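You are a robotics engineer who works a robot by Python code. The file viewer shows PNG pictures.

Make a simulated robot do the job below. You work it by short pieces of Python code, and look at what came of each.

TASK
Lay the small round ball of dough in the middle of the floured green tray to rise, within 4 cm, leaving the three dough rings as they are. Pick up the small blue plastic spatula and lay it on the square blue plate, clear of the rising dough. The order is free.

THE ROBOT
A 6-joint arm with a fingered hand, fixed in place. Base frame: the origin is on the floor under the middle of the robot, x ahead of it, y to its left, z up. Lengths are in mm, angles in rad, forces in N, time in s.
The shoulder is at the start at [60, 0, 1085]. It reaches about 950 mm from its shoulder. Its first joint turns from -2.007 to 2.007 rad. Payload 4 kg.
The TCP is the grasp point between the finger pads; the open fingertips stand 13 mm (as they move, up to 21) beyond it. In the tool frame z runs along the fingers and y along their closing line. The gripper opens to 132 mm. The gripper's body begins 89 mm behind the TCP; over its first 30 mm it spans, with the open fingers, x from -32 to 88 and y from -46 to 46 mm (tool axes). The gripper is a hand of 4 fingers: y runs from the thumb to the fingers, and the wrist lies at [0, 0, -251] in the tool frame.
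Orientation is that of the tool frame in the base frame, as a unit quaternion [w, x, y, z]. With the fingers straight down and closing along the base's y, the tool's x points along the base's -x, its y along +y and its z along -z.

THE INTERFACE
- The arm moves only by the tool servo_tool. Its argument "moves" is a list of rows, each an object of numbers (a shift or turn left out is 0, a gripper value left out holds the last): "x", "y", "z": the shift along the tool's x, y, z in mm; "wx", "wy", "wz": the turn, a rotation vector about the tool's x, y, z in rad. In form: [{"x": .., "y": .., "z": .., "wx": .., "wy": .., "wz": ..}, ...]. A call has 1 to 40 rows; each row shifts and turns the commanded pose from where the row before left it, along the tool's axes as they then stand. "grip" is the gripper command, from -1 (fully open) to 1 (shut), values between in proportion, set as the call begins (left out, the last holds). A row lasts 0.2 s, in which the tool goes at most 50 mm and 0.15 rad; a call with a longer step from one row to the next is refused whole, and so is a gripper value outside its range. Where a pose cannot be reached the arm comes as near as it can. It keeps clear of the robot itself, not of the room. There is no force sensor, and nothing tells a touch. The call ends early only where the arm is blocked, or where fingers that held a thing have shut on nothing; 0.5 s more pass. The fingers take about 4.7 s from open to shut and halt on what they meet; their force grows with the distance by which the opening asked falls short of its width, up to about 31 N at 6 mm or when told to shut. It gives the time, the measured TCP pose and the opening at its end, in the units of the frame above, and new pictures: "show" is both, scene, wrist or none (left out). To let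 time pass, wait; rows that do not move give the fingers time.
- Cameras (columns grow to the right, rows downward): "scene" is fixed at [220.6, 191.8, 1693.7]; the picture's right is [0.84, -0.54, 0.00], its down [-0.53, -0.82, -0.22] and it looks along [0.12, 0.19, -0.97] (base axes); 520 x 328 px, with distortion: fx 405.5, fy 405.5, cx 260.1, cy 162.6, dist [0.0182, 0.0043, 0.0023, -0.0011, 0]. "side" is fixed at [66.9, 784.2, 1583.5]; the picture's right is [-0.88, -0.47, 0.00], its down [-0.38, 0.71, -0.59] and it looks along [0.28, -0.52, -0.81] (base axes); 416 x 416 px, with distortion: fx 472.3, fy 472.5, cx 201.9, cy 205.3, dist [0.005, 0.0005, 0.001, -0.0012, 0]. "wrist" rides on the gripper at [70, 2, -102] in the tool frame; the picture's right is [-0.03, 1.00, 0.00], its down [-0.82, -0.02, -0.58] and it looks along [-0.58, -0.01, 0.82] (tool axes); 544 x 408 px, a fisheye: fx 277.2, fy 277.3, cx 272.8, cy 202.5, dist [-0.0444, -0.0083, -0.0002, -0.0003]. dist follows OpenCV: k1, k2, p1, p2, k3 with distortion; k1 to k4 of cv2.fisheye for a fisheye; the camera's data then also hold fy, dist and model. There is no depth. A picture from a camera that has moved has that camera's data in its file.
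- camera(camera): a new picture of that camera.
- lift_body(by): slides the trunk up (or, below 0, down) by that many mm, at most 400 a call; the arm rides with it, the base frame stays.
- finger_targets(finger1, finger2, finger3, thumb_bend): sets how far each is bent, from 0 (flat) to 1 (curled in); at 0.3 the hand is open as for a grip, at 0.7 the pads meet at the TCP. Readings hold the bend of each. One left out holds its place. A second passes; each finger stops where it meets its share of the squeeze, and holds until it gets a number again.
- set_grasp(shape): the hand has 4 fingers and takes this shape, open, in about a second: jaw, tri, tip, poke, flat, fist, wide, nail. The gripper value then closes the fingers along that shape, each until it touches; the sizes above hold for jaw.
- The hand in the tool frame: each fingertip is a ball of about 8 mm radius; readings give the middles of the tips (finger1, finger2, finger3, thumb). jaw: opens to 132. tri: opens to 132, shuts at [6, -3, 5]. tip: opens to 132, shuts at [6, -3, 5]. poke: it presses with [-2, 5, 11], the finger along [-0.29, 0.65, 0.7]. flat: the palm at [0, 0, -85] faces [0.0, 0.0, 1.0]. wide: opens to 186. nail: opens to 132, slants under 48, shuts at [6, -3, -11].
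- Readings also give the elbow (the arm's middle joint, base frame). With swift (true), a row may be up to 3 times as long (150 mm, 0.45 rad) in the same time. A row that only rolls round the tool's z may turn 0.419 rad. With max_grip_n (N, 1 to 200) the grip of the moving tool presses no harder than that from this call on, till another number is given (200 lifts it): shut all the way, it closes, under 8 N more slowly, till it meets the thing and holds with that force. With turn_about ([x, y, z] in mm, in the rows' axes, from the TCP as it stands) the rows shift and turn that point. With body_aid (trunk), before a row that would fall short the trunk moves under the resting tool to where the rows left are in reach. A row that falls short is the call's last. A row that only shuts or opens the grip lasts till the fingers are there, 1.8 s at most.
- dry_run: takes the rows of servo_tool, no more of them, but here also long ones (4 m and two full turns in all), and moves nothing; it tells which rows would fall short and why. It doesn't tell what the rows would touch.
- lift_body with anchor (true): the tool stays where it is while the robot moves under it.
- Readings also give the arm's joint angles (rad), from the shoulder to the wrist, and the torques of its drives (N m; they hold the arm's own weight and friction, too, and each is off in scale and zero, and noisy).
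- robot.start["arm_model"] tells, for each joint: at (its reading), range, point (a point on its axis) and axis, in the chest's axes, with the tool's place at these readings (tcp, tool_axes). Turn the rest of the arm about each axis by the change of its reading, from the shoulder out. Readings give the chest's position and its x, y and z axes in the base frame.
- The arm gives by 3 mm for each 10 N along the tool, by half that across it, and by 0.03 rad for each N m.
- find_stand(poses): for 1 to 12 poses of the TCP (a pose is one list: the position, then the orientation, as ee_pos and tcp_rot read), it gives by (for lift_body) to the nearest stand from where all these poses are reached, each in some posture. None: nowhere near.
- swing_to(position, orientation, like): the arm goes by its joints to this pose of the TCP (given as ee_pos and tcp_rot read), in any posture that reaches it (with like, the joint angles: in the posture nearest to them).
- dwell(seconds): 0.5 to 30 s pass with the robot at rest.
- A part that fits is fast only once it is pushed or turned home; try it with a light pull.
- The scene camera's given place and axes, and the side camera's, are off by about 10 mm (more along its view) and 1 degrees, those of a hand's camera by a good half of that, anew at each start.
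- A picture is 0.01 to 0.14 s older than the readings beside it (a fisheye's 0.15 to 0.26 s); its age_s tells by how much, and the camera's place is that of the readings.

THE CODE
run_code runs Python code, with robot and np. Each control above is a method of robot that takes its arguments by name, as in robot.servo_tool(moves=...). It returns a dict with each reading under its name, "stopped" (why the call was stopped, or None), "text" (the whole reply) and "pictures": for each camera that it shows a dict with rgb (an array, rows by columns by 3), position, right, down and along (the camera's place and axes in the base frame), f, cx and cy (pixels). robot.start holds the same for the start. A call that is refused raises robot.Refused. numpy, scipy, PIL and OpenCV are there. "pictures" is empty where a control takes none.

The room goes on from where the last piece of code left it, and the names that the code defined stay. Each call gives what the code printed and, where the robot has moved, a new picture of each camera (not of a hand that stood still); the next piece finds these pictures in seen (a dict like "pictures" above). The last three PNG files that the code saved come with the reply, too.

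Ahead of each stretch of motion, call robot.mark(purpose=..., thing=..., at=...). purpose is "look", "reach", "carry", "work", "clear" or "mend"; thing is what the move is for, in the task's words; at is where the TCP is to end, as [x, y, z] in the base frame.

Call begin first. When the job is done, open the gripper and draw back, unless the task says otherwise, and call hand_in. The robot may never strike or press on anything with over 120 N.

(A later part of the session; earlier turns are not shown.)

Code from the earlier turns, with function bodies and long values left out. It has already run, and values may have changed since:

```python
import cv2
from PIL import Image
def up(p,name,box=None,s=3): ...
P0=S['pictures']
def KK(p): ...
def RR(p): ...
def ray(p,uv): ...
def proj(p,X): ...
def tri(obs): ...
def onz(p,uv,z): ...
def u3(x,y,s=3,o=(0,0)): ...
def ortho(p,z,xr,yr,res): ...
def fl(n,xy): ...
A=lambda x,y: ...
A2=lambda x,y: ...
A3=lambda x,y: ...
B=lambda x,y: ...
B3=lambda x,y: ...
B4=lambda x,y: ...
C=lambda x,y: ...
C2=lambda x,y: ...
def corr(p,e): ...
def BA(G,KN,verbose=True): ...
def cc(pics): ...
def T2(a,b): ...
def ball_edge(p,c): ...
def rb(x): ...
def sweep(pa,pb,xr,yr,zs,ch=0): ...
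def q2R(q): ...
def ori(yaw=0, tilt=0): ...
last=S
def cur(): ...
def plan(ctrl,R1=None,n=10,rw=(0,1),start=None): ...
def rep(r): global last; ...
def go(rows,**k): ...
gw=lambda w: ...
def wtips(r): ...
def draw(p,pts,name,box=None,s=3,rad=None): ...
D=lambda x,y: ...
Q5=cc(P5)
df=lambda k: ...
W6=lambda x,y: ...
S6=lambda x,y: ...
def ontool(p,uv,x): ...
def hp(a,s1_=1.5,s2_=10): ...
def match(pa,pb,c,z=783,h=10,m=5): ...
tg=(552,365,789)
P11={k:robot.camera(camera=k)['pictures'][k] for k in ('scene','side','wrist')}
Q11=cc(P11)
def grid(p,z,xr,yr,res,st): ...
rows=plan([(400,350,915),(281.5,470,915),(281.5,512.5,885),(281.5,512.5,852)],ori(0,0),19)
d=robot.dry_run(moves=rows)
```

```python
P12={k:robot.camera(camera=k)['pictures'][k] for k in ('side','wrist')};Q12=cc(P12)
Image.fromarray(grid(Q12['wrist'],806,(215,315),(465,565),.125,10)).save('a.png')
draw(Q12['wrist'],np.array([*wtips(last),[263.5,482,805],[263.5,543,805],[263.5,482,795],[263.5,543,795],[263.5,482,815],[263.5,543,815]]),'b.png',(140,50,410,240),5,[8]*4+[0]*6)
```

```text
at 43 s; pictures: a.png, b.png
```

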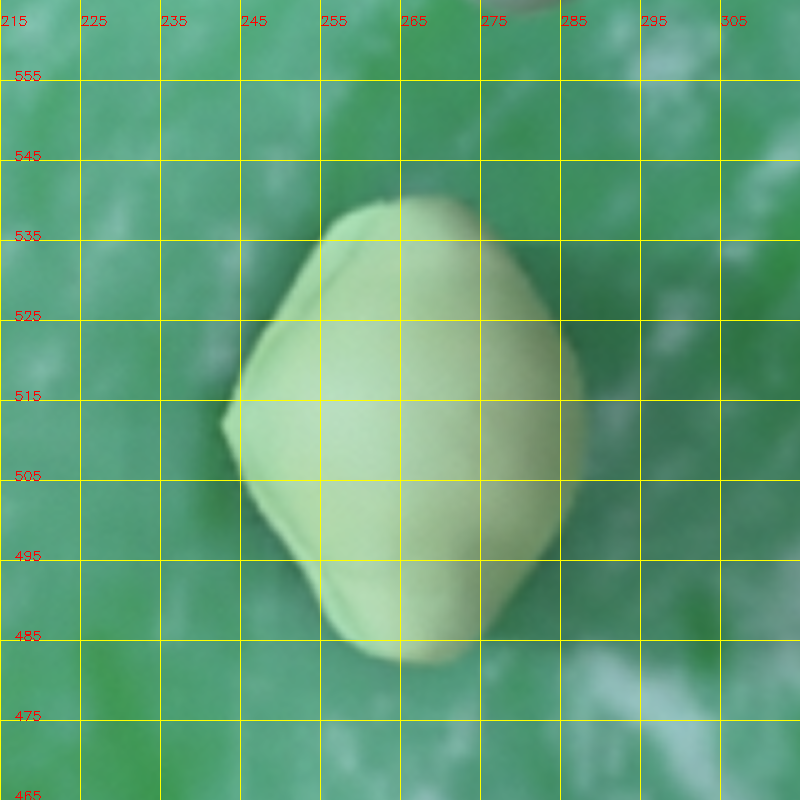

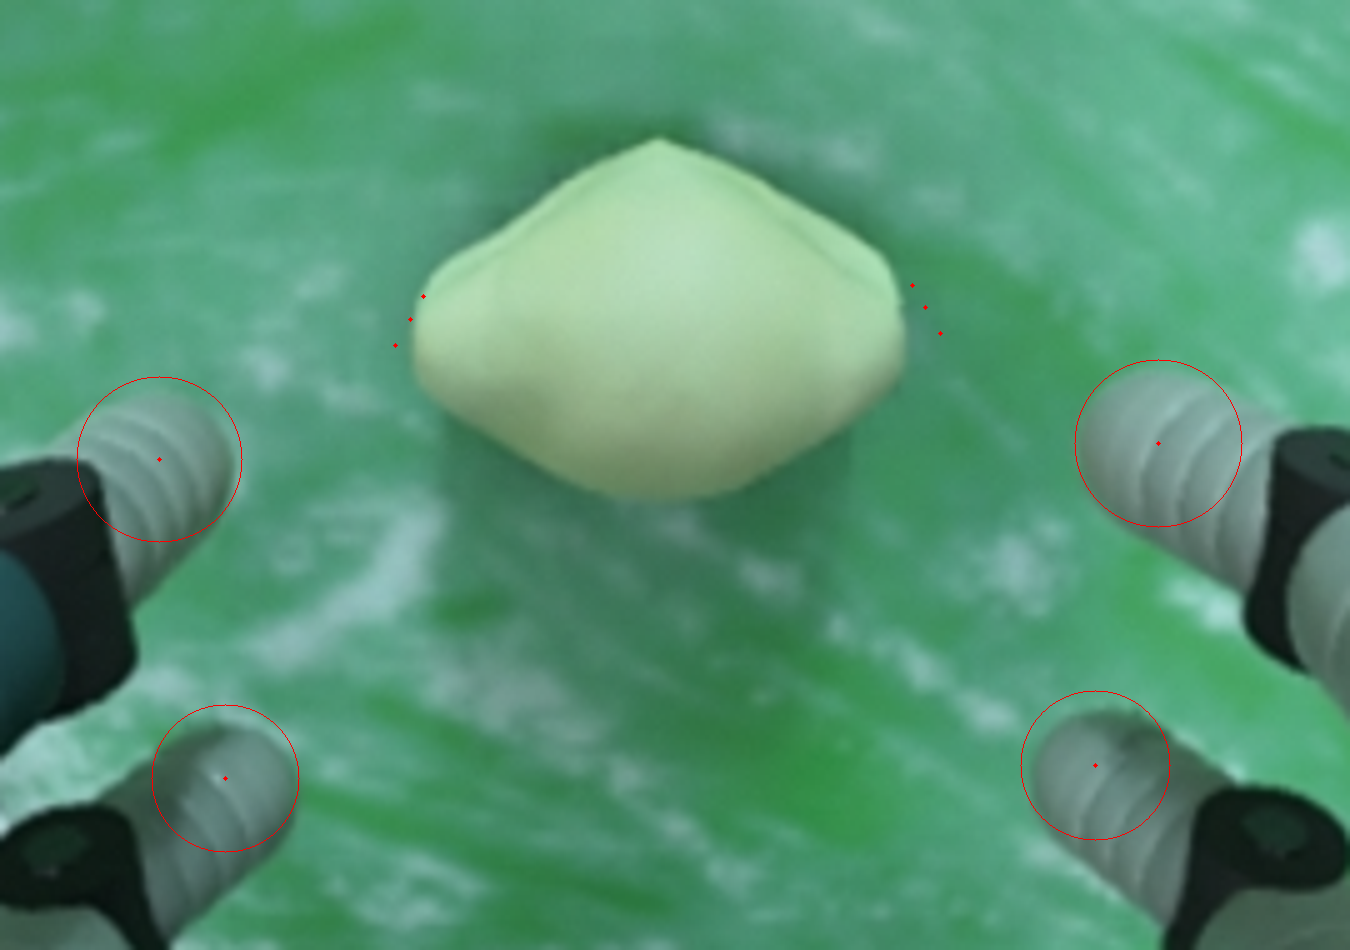

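```python
robot.mark(purpose='mend',thing='small round ball of dough',at=[281.5,511.5,810])
go(plan([(281.5,511.5,810)],ori(0,0),5))
go([{}]*3,grip=gw(43));
r=robot.camera(camera='wrist');up(r['pictures']['wrist'],'a.png',(140,50,410,240),5)
r=robot.camera(camera='side');up(r['pictures']['side'],'b.png',(130,265,220,355),10)
```

```text
stopped None pos [281.6, 513.3, 810.2] rot [-0.003, 0.002, 1.0, 0.002] w 75.3 
 tips [[18.1, 46.3, 4.9], [-18.5, 45.2, 5.2], [-18.2, -46.6, 5.3], [18.5, -46.2, 5.0]] 
 q [-1.161, 0.97, 0.0, 1.504, 0.009, 0.665, -0.414] tq [-0.26, -23.73, 0.01, -4.76, 0.13, -0.05, 0.02]
stopped None pos [281.1, 511.8, 811.0] rot [-0.003, 0.002, 1.0, 0.002] w 37.0 
 tips [[18.0, 27.2, 5.0], [-17.0, 23.6, 5.1], [-18.2, -22.9, 4.7], [17.1, -27.3, 4.6]] 
 q [-1.161, 0.969, 0.0, 1.506, 0.009, 0.665, -0.414] tq [0.09, -22.87, 0.03, -4.83, 0.14, -0.01, -0.01]
at 46 s; pictures: scene, wrist, side, a.png, b.png
```

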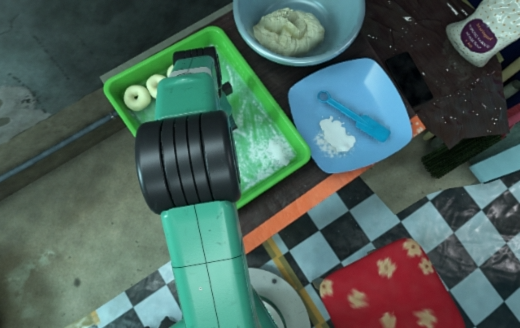

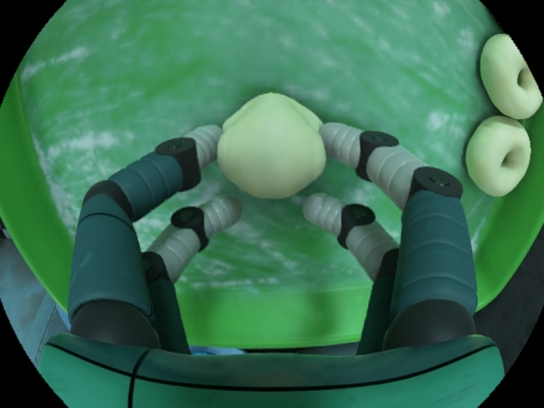

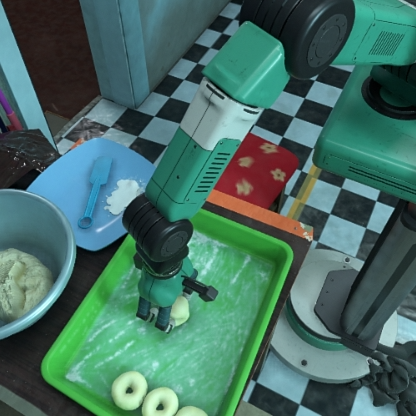

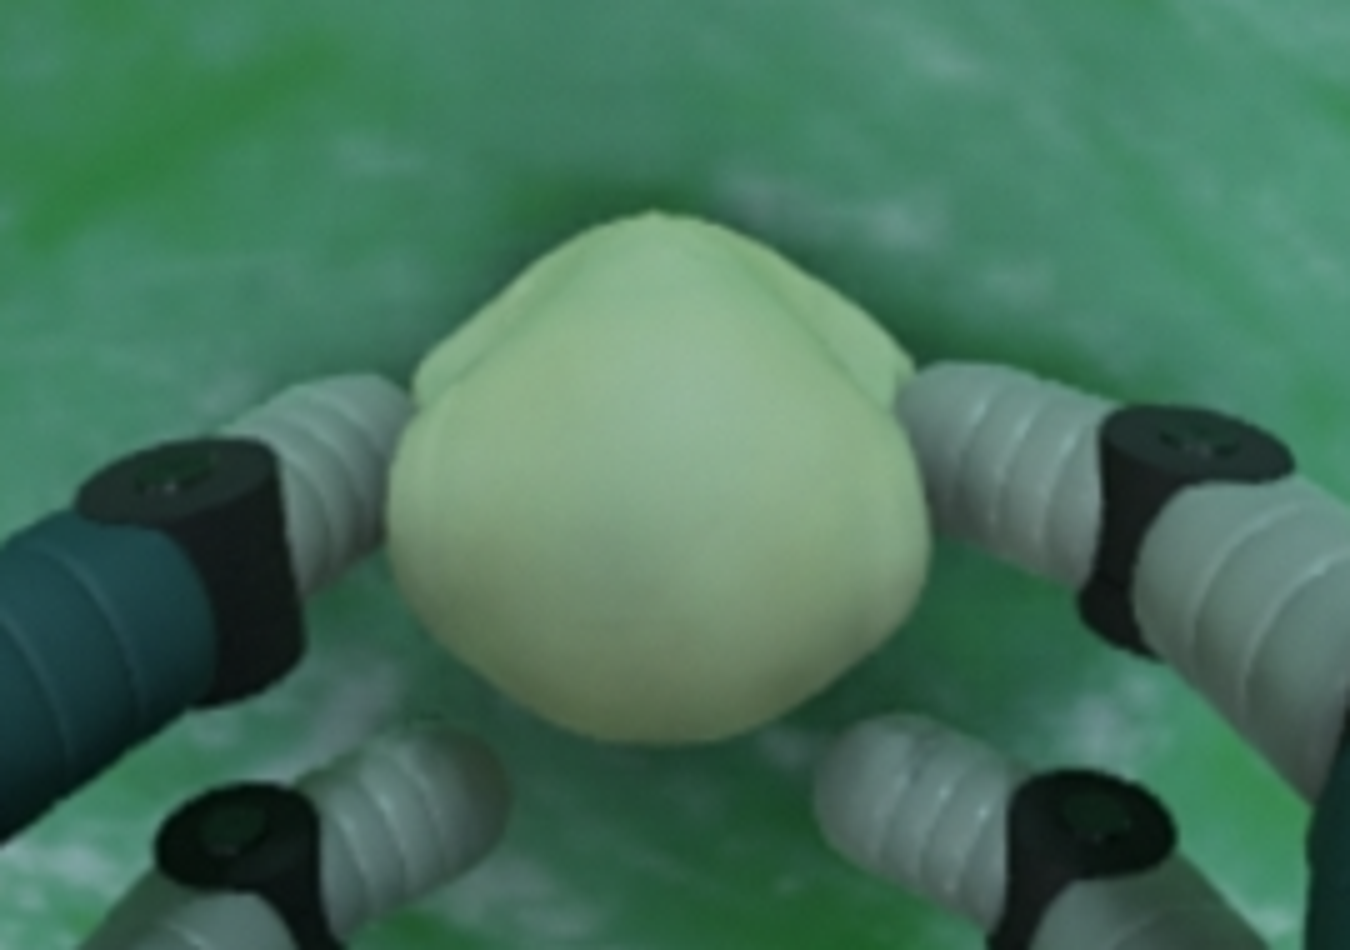

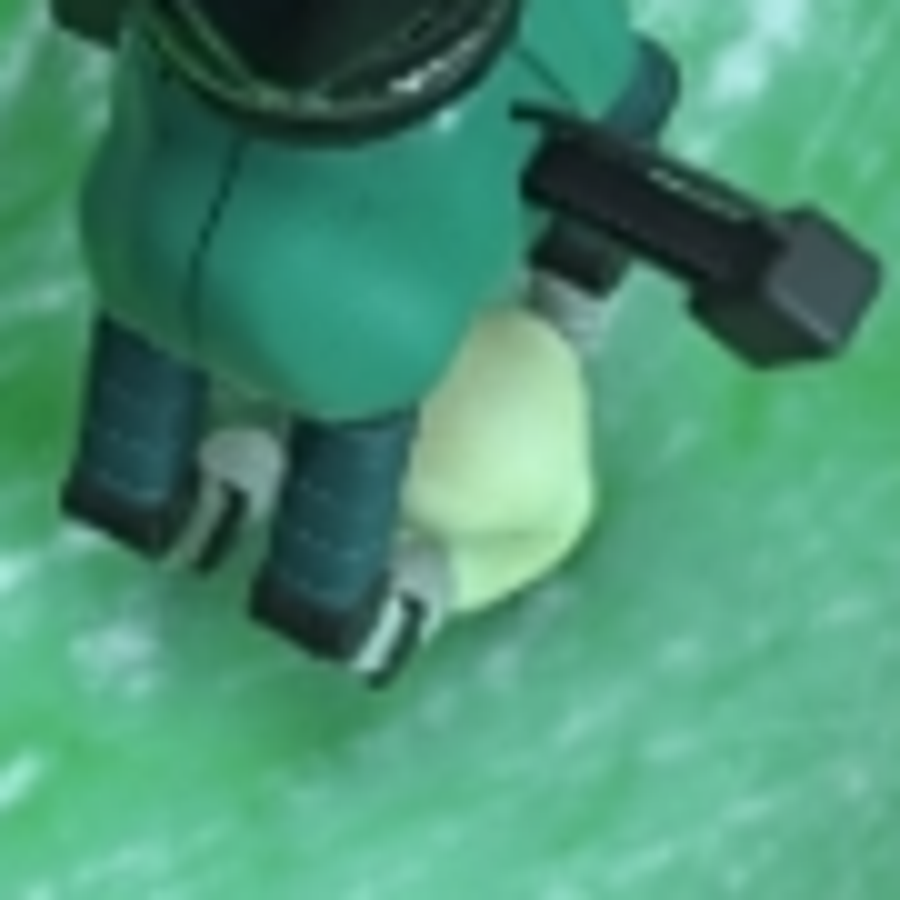

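```python
robot.mark(purpose='clear',thing='small round ball of dough',at=[440,250,1020])
go([{}],grip=gw(72))
rows=plan([(281,512,930),(320,450,1010),(440,250,1020)],ori(0,0),16)
d=robot.dry_run(moves=rows);print(d['text'])
if last['grip_width']>64 and 'every row is in reach' in d['text']: go(rows,grip=-1)
```

```text
stopped None pos [281.1, 511.8, 810.9] rot [-0.003, 0.002, 1.0, 0.002] w 71.4 
 tips [[18.4, 43.5, 6.5], [-17.4, 44.0, 4.9], [-18.4, -44.8, 4.7], [18.1, -44.6, 5.5]] 
 q [-1.161, 0.969, 0.0, 1.506, 0.009, 0.665, -0.414] tq [-0.04, -22.94, -0.14, -4.9, 0.14, 0.03, -0.05]
every row is in reach
fingertips at the last pose, as now bent (base frame): [[423.0, 296.0, 1014.0], [459.0, 297.0, 1015.0], [459.0, 209.0, 1015.0], [423.0, 208.0, 1015.0]]
stopped None pos [441.2, 253.1, 1020.8] rot [-0.001, -0.002, 1.0, -0.001] w 131.0 
 tips [[17.8, 73.8, 5.1], [-18.2, 74.0, 5.2], [-18.5, -74.3, 5.3], [17.7, -74.5, 4.8]] 
 q [-0.586, 0.429, 0.0, 1.791, -0.002, 0.925, -0.99] tq [-0.05, -15.74, -0.15, -6.04, 0.03, 0.1, 0.04]
at 50 s; pictures: scene, wrist, side
```

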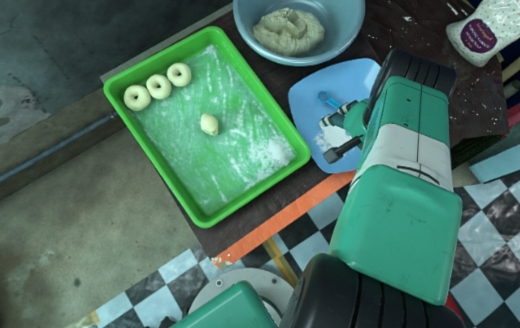

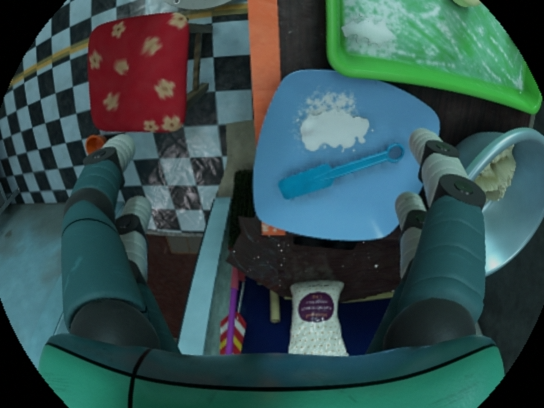

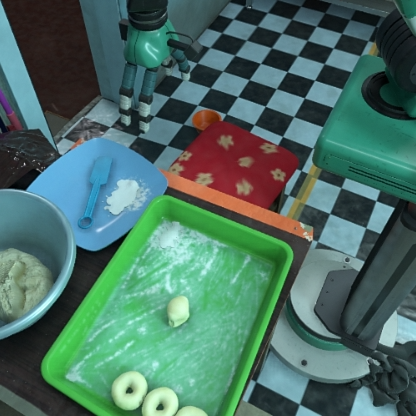

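```python
PF={k:robot.camera(camera=k)['pictures'][k] for k in ('scene','side')};QF=cc(PF)
im=ortho(QF['scene'],826,(80,440),(280,750),.5).astype(int)
m=((im[...,1]-im[...,2]>35)&(im[...,1]-im[...,0]>40)).astype(np.uint8)
cn=max(cv2.findContours(m,cv2.RETR_EXTERNAL,cv2.CHAIN_APPROX_NONE)[0],key=cv2.contourArea);(u,v),sz,a=cv2.minAreaRect(cn);tc=np.array([80+u/2,750-v/2]);print('tray',tc,np.array(sz)/2)
im=ortho(QF['scene'],805,(215,315),(465,565),.5).astype(int)
m=((im[...,0]-im[...,2]>-2)&(im[...,0]>110)).astype(np.uint8)
cn=max(cv2.findContours(m,cv2.RETR_EXTERNAL,cv2.CHAIN_APPROX_NONE)[0],key=cv2.contourArea);x,y,w,h=cv2.boundingRect(cn);dc=np.array([215+(x+w/2)/2,565-(y+h/2)/2]);print('dough',dc,w/2,h/2,'off',np.linalg.norm(dc-tc))
up(PF['side'],'a.png',(10,120,320,416),4)
df=lambda k:np.clip(np.abs(PF[k]['rgb'].astype(int)-P0[k]['rgb'].astype(int))*3,0,255).astype(np.uint8)
im=np.zeros((416,936,3),np.uint8);im[:328,:520]=df('scene');im[:,520:]=df('side')
Image.fromarray(im).resize((1872,832)).save('b.png')
```

```text
tray [259.2 519.9] [427.6 316.1]
dough [263.8 511.5] 36.5 54.0 off 9.5694183037573
at 50 s; pictures: a.png, b.png
```

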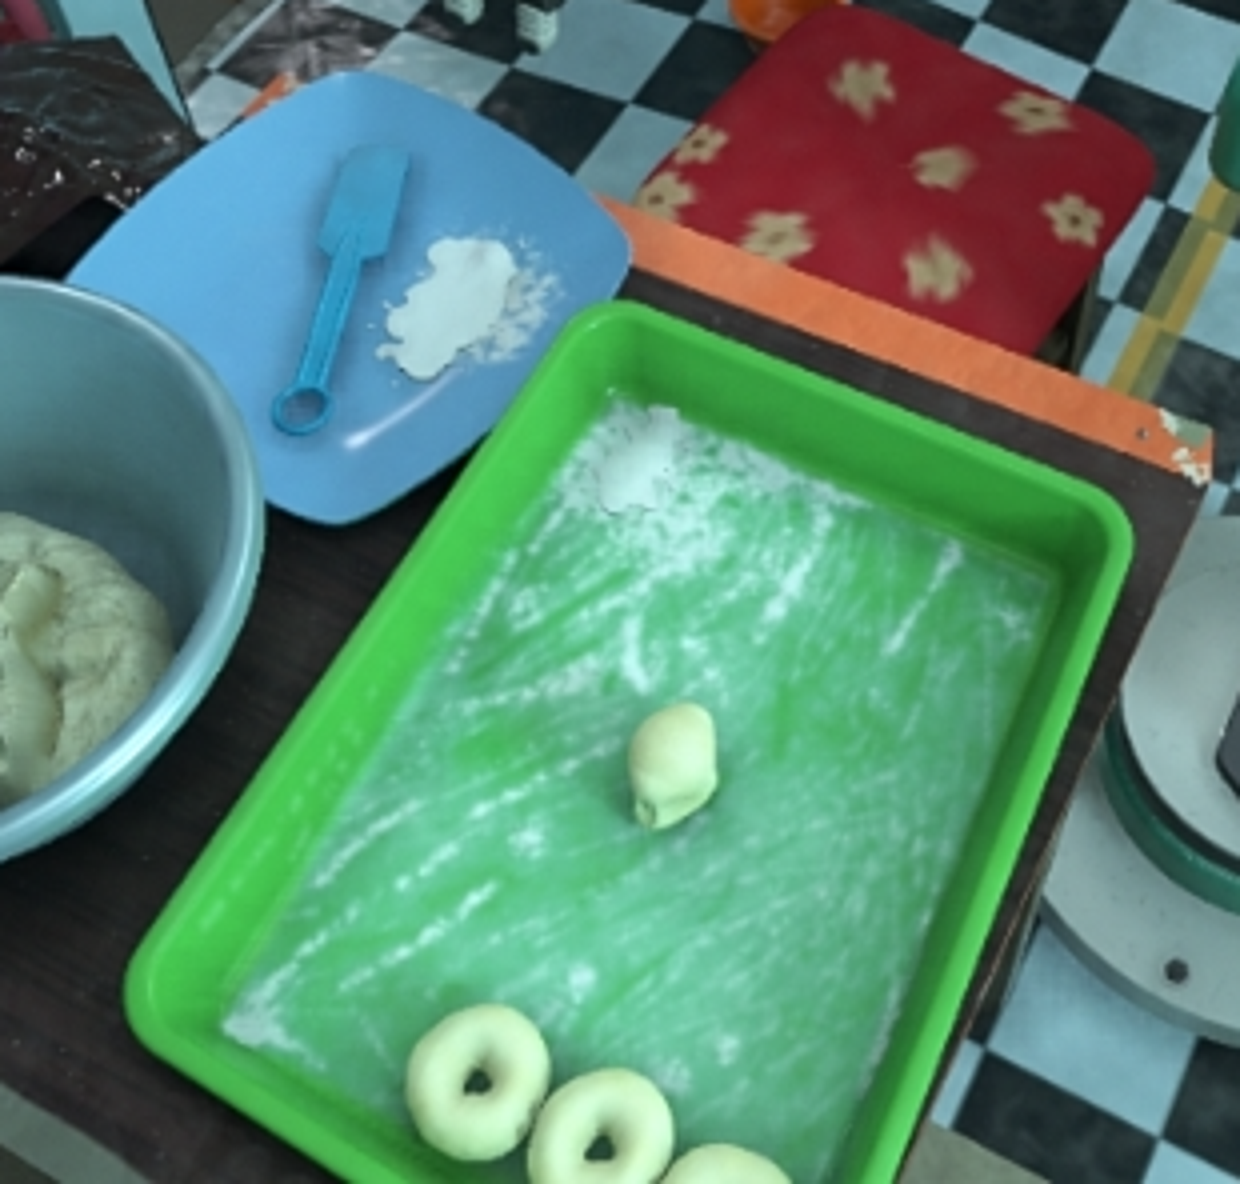

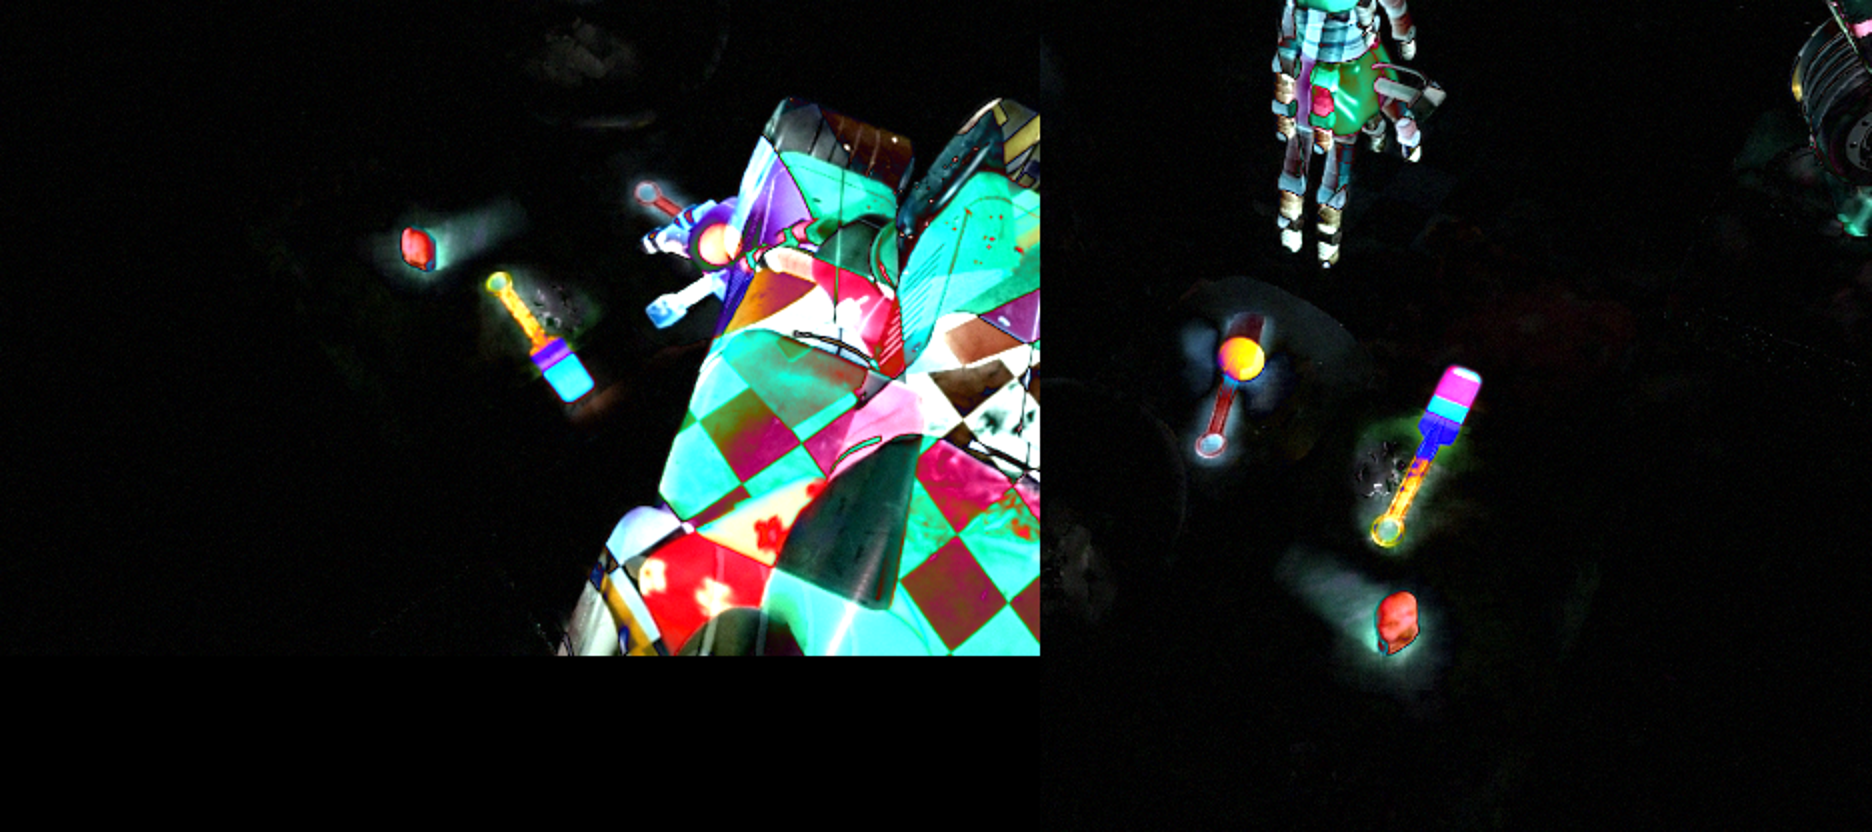

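Request:
hand_in()

```text
Handed in.
```

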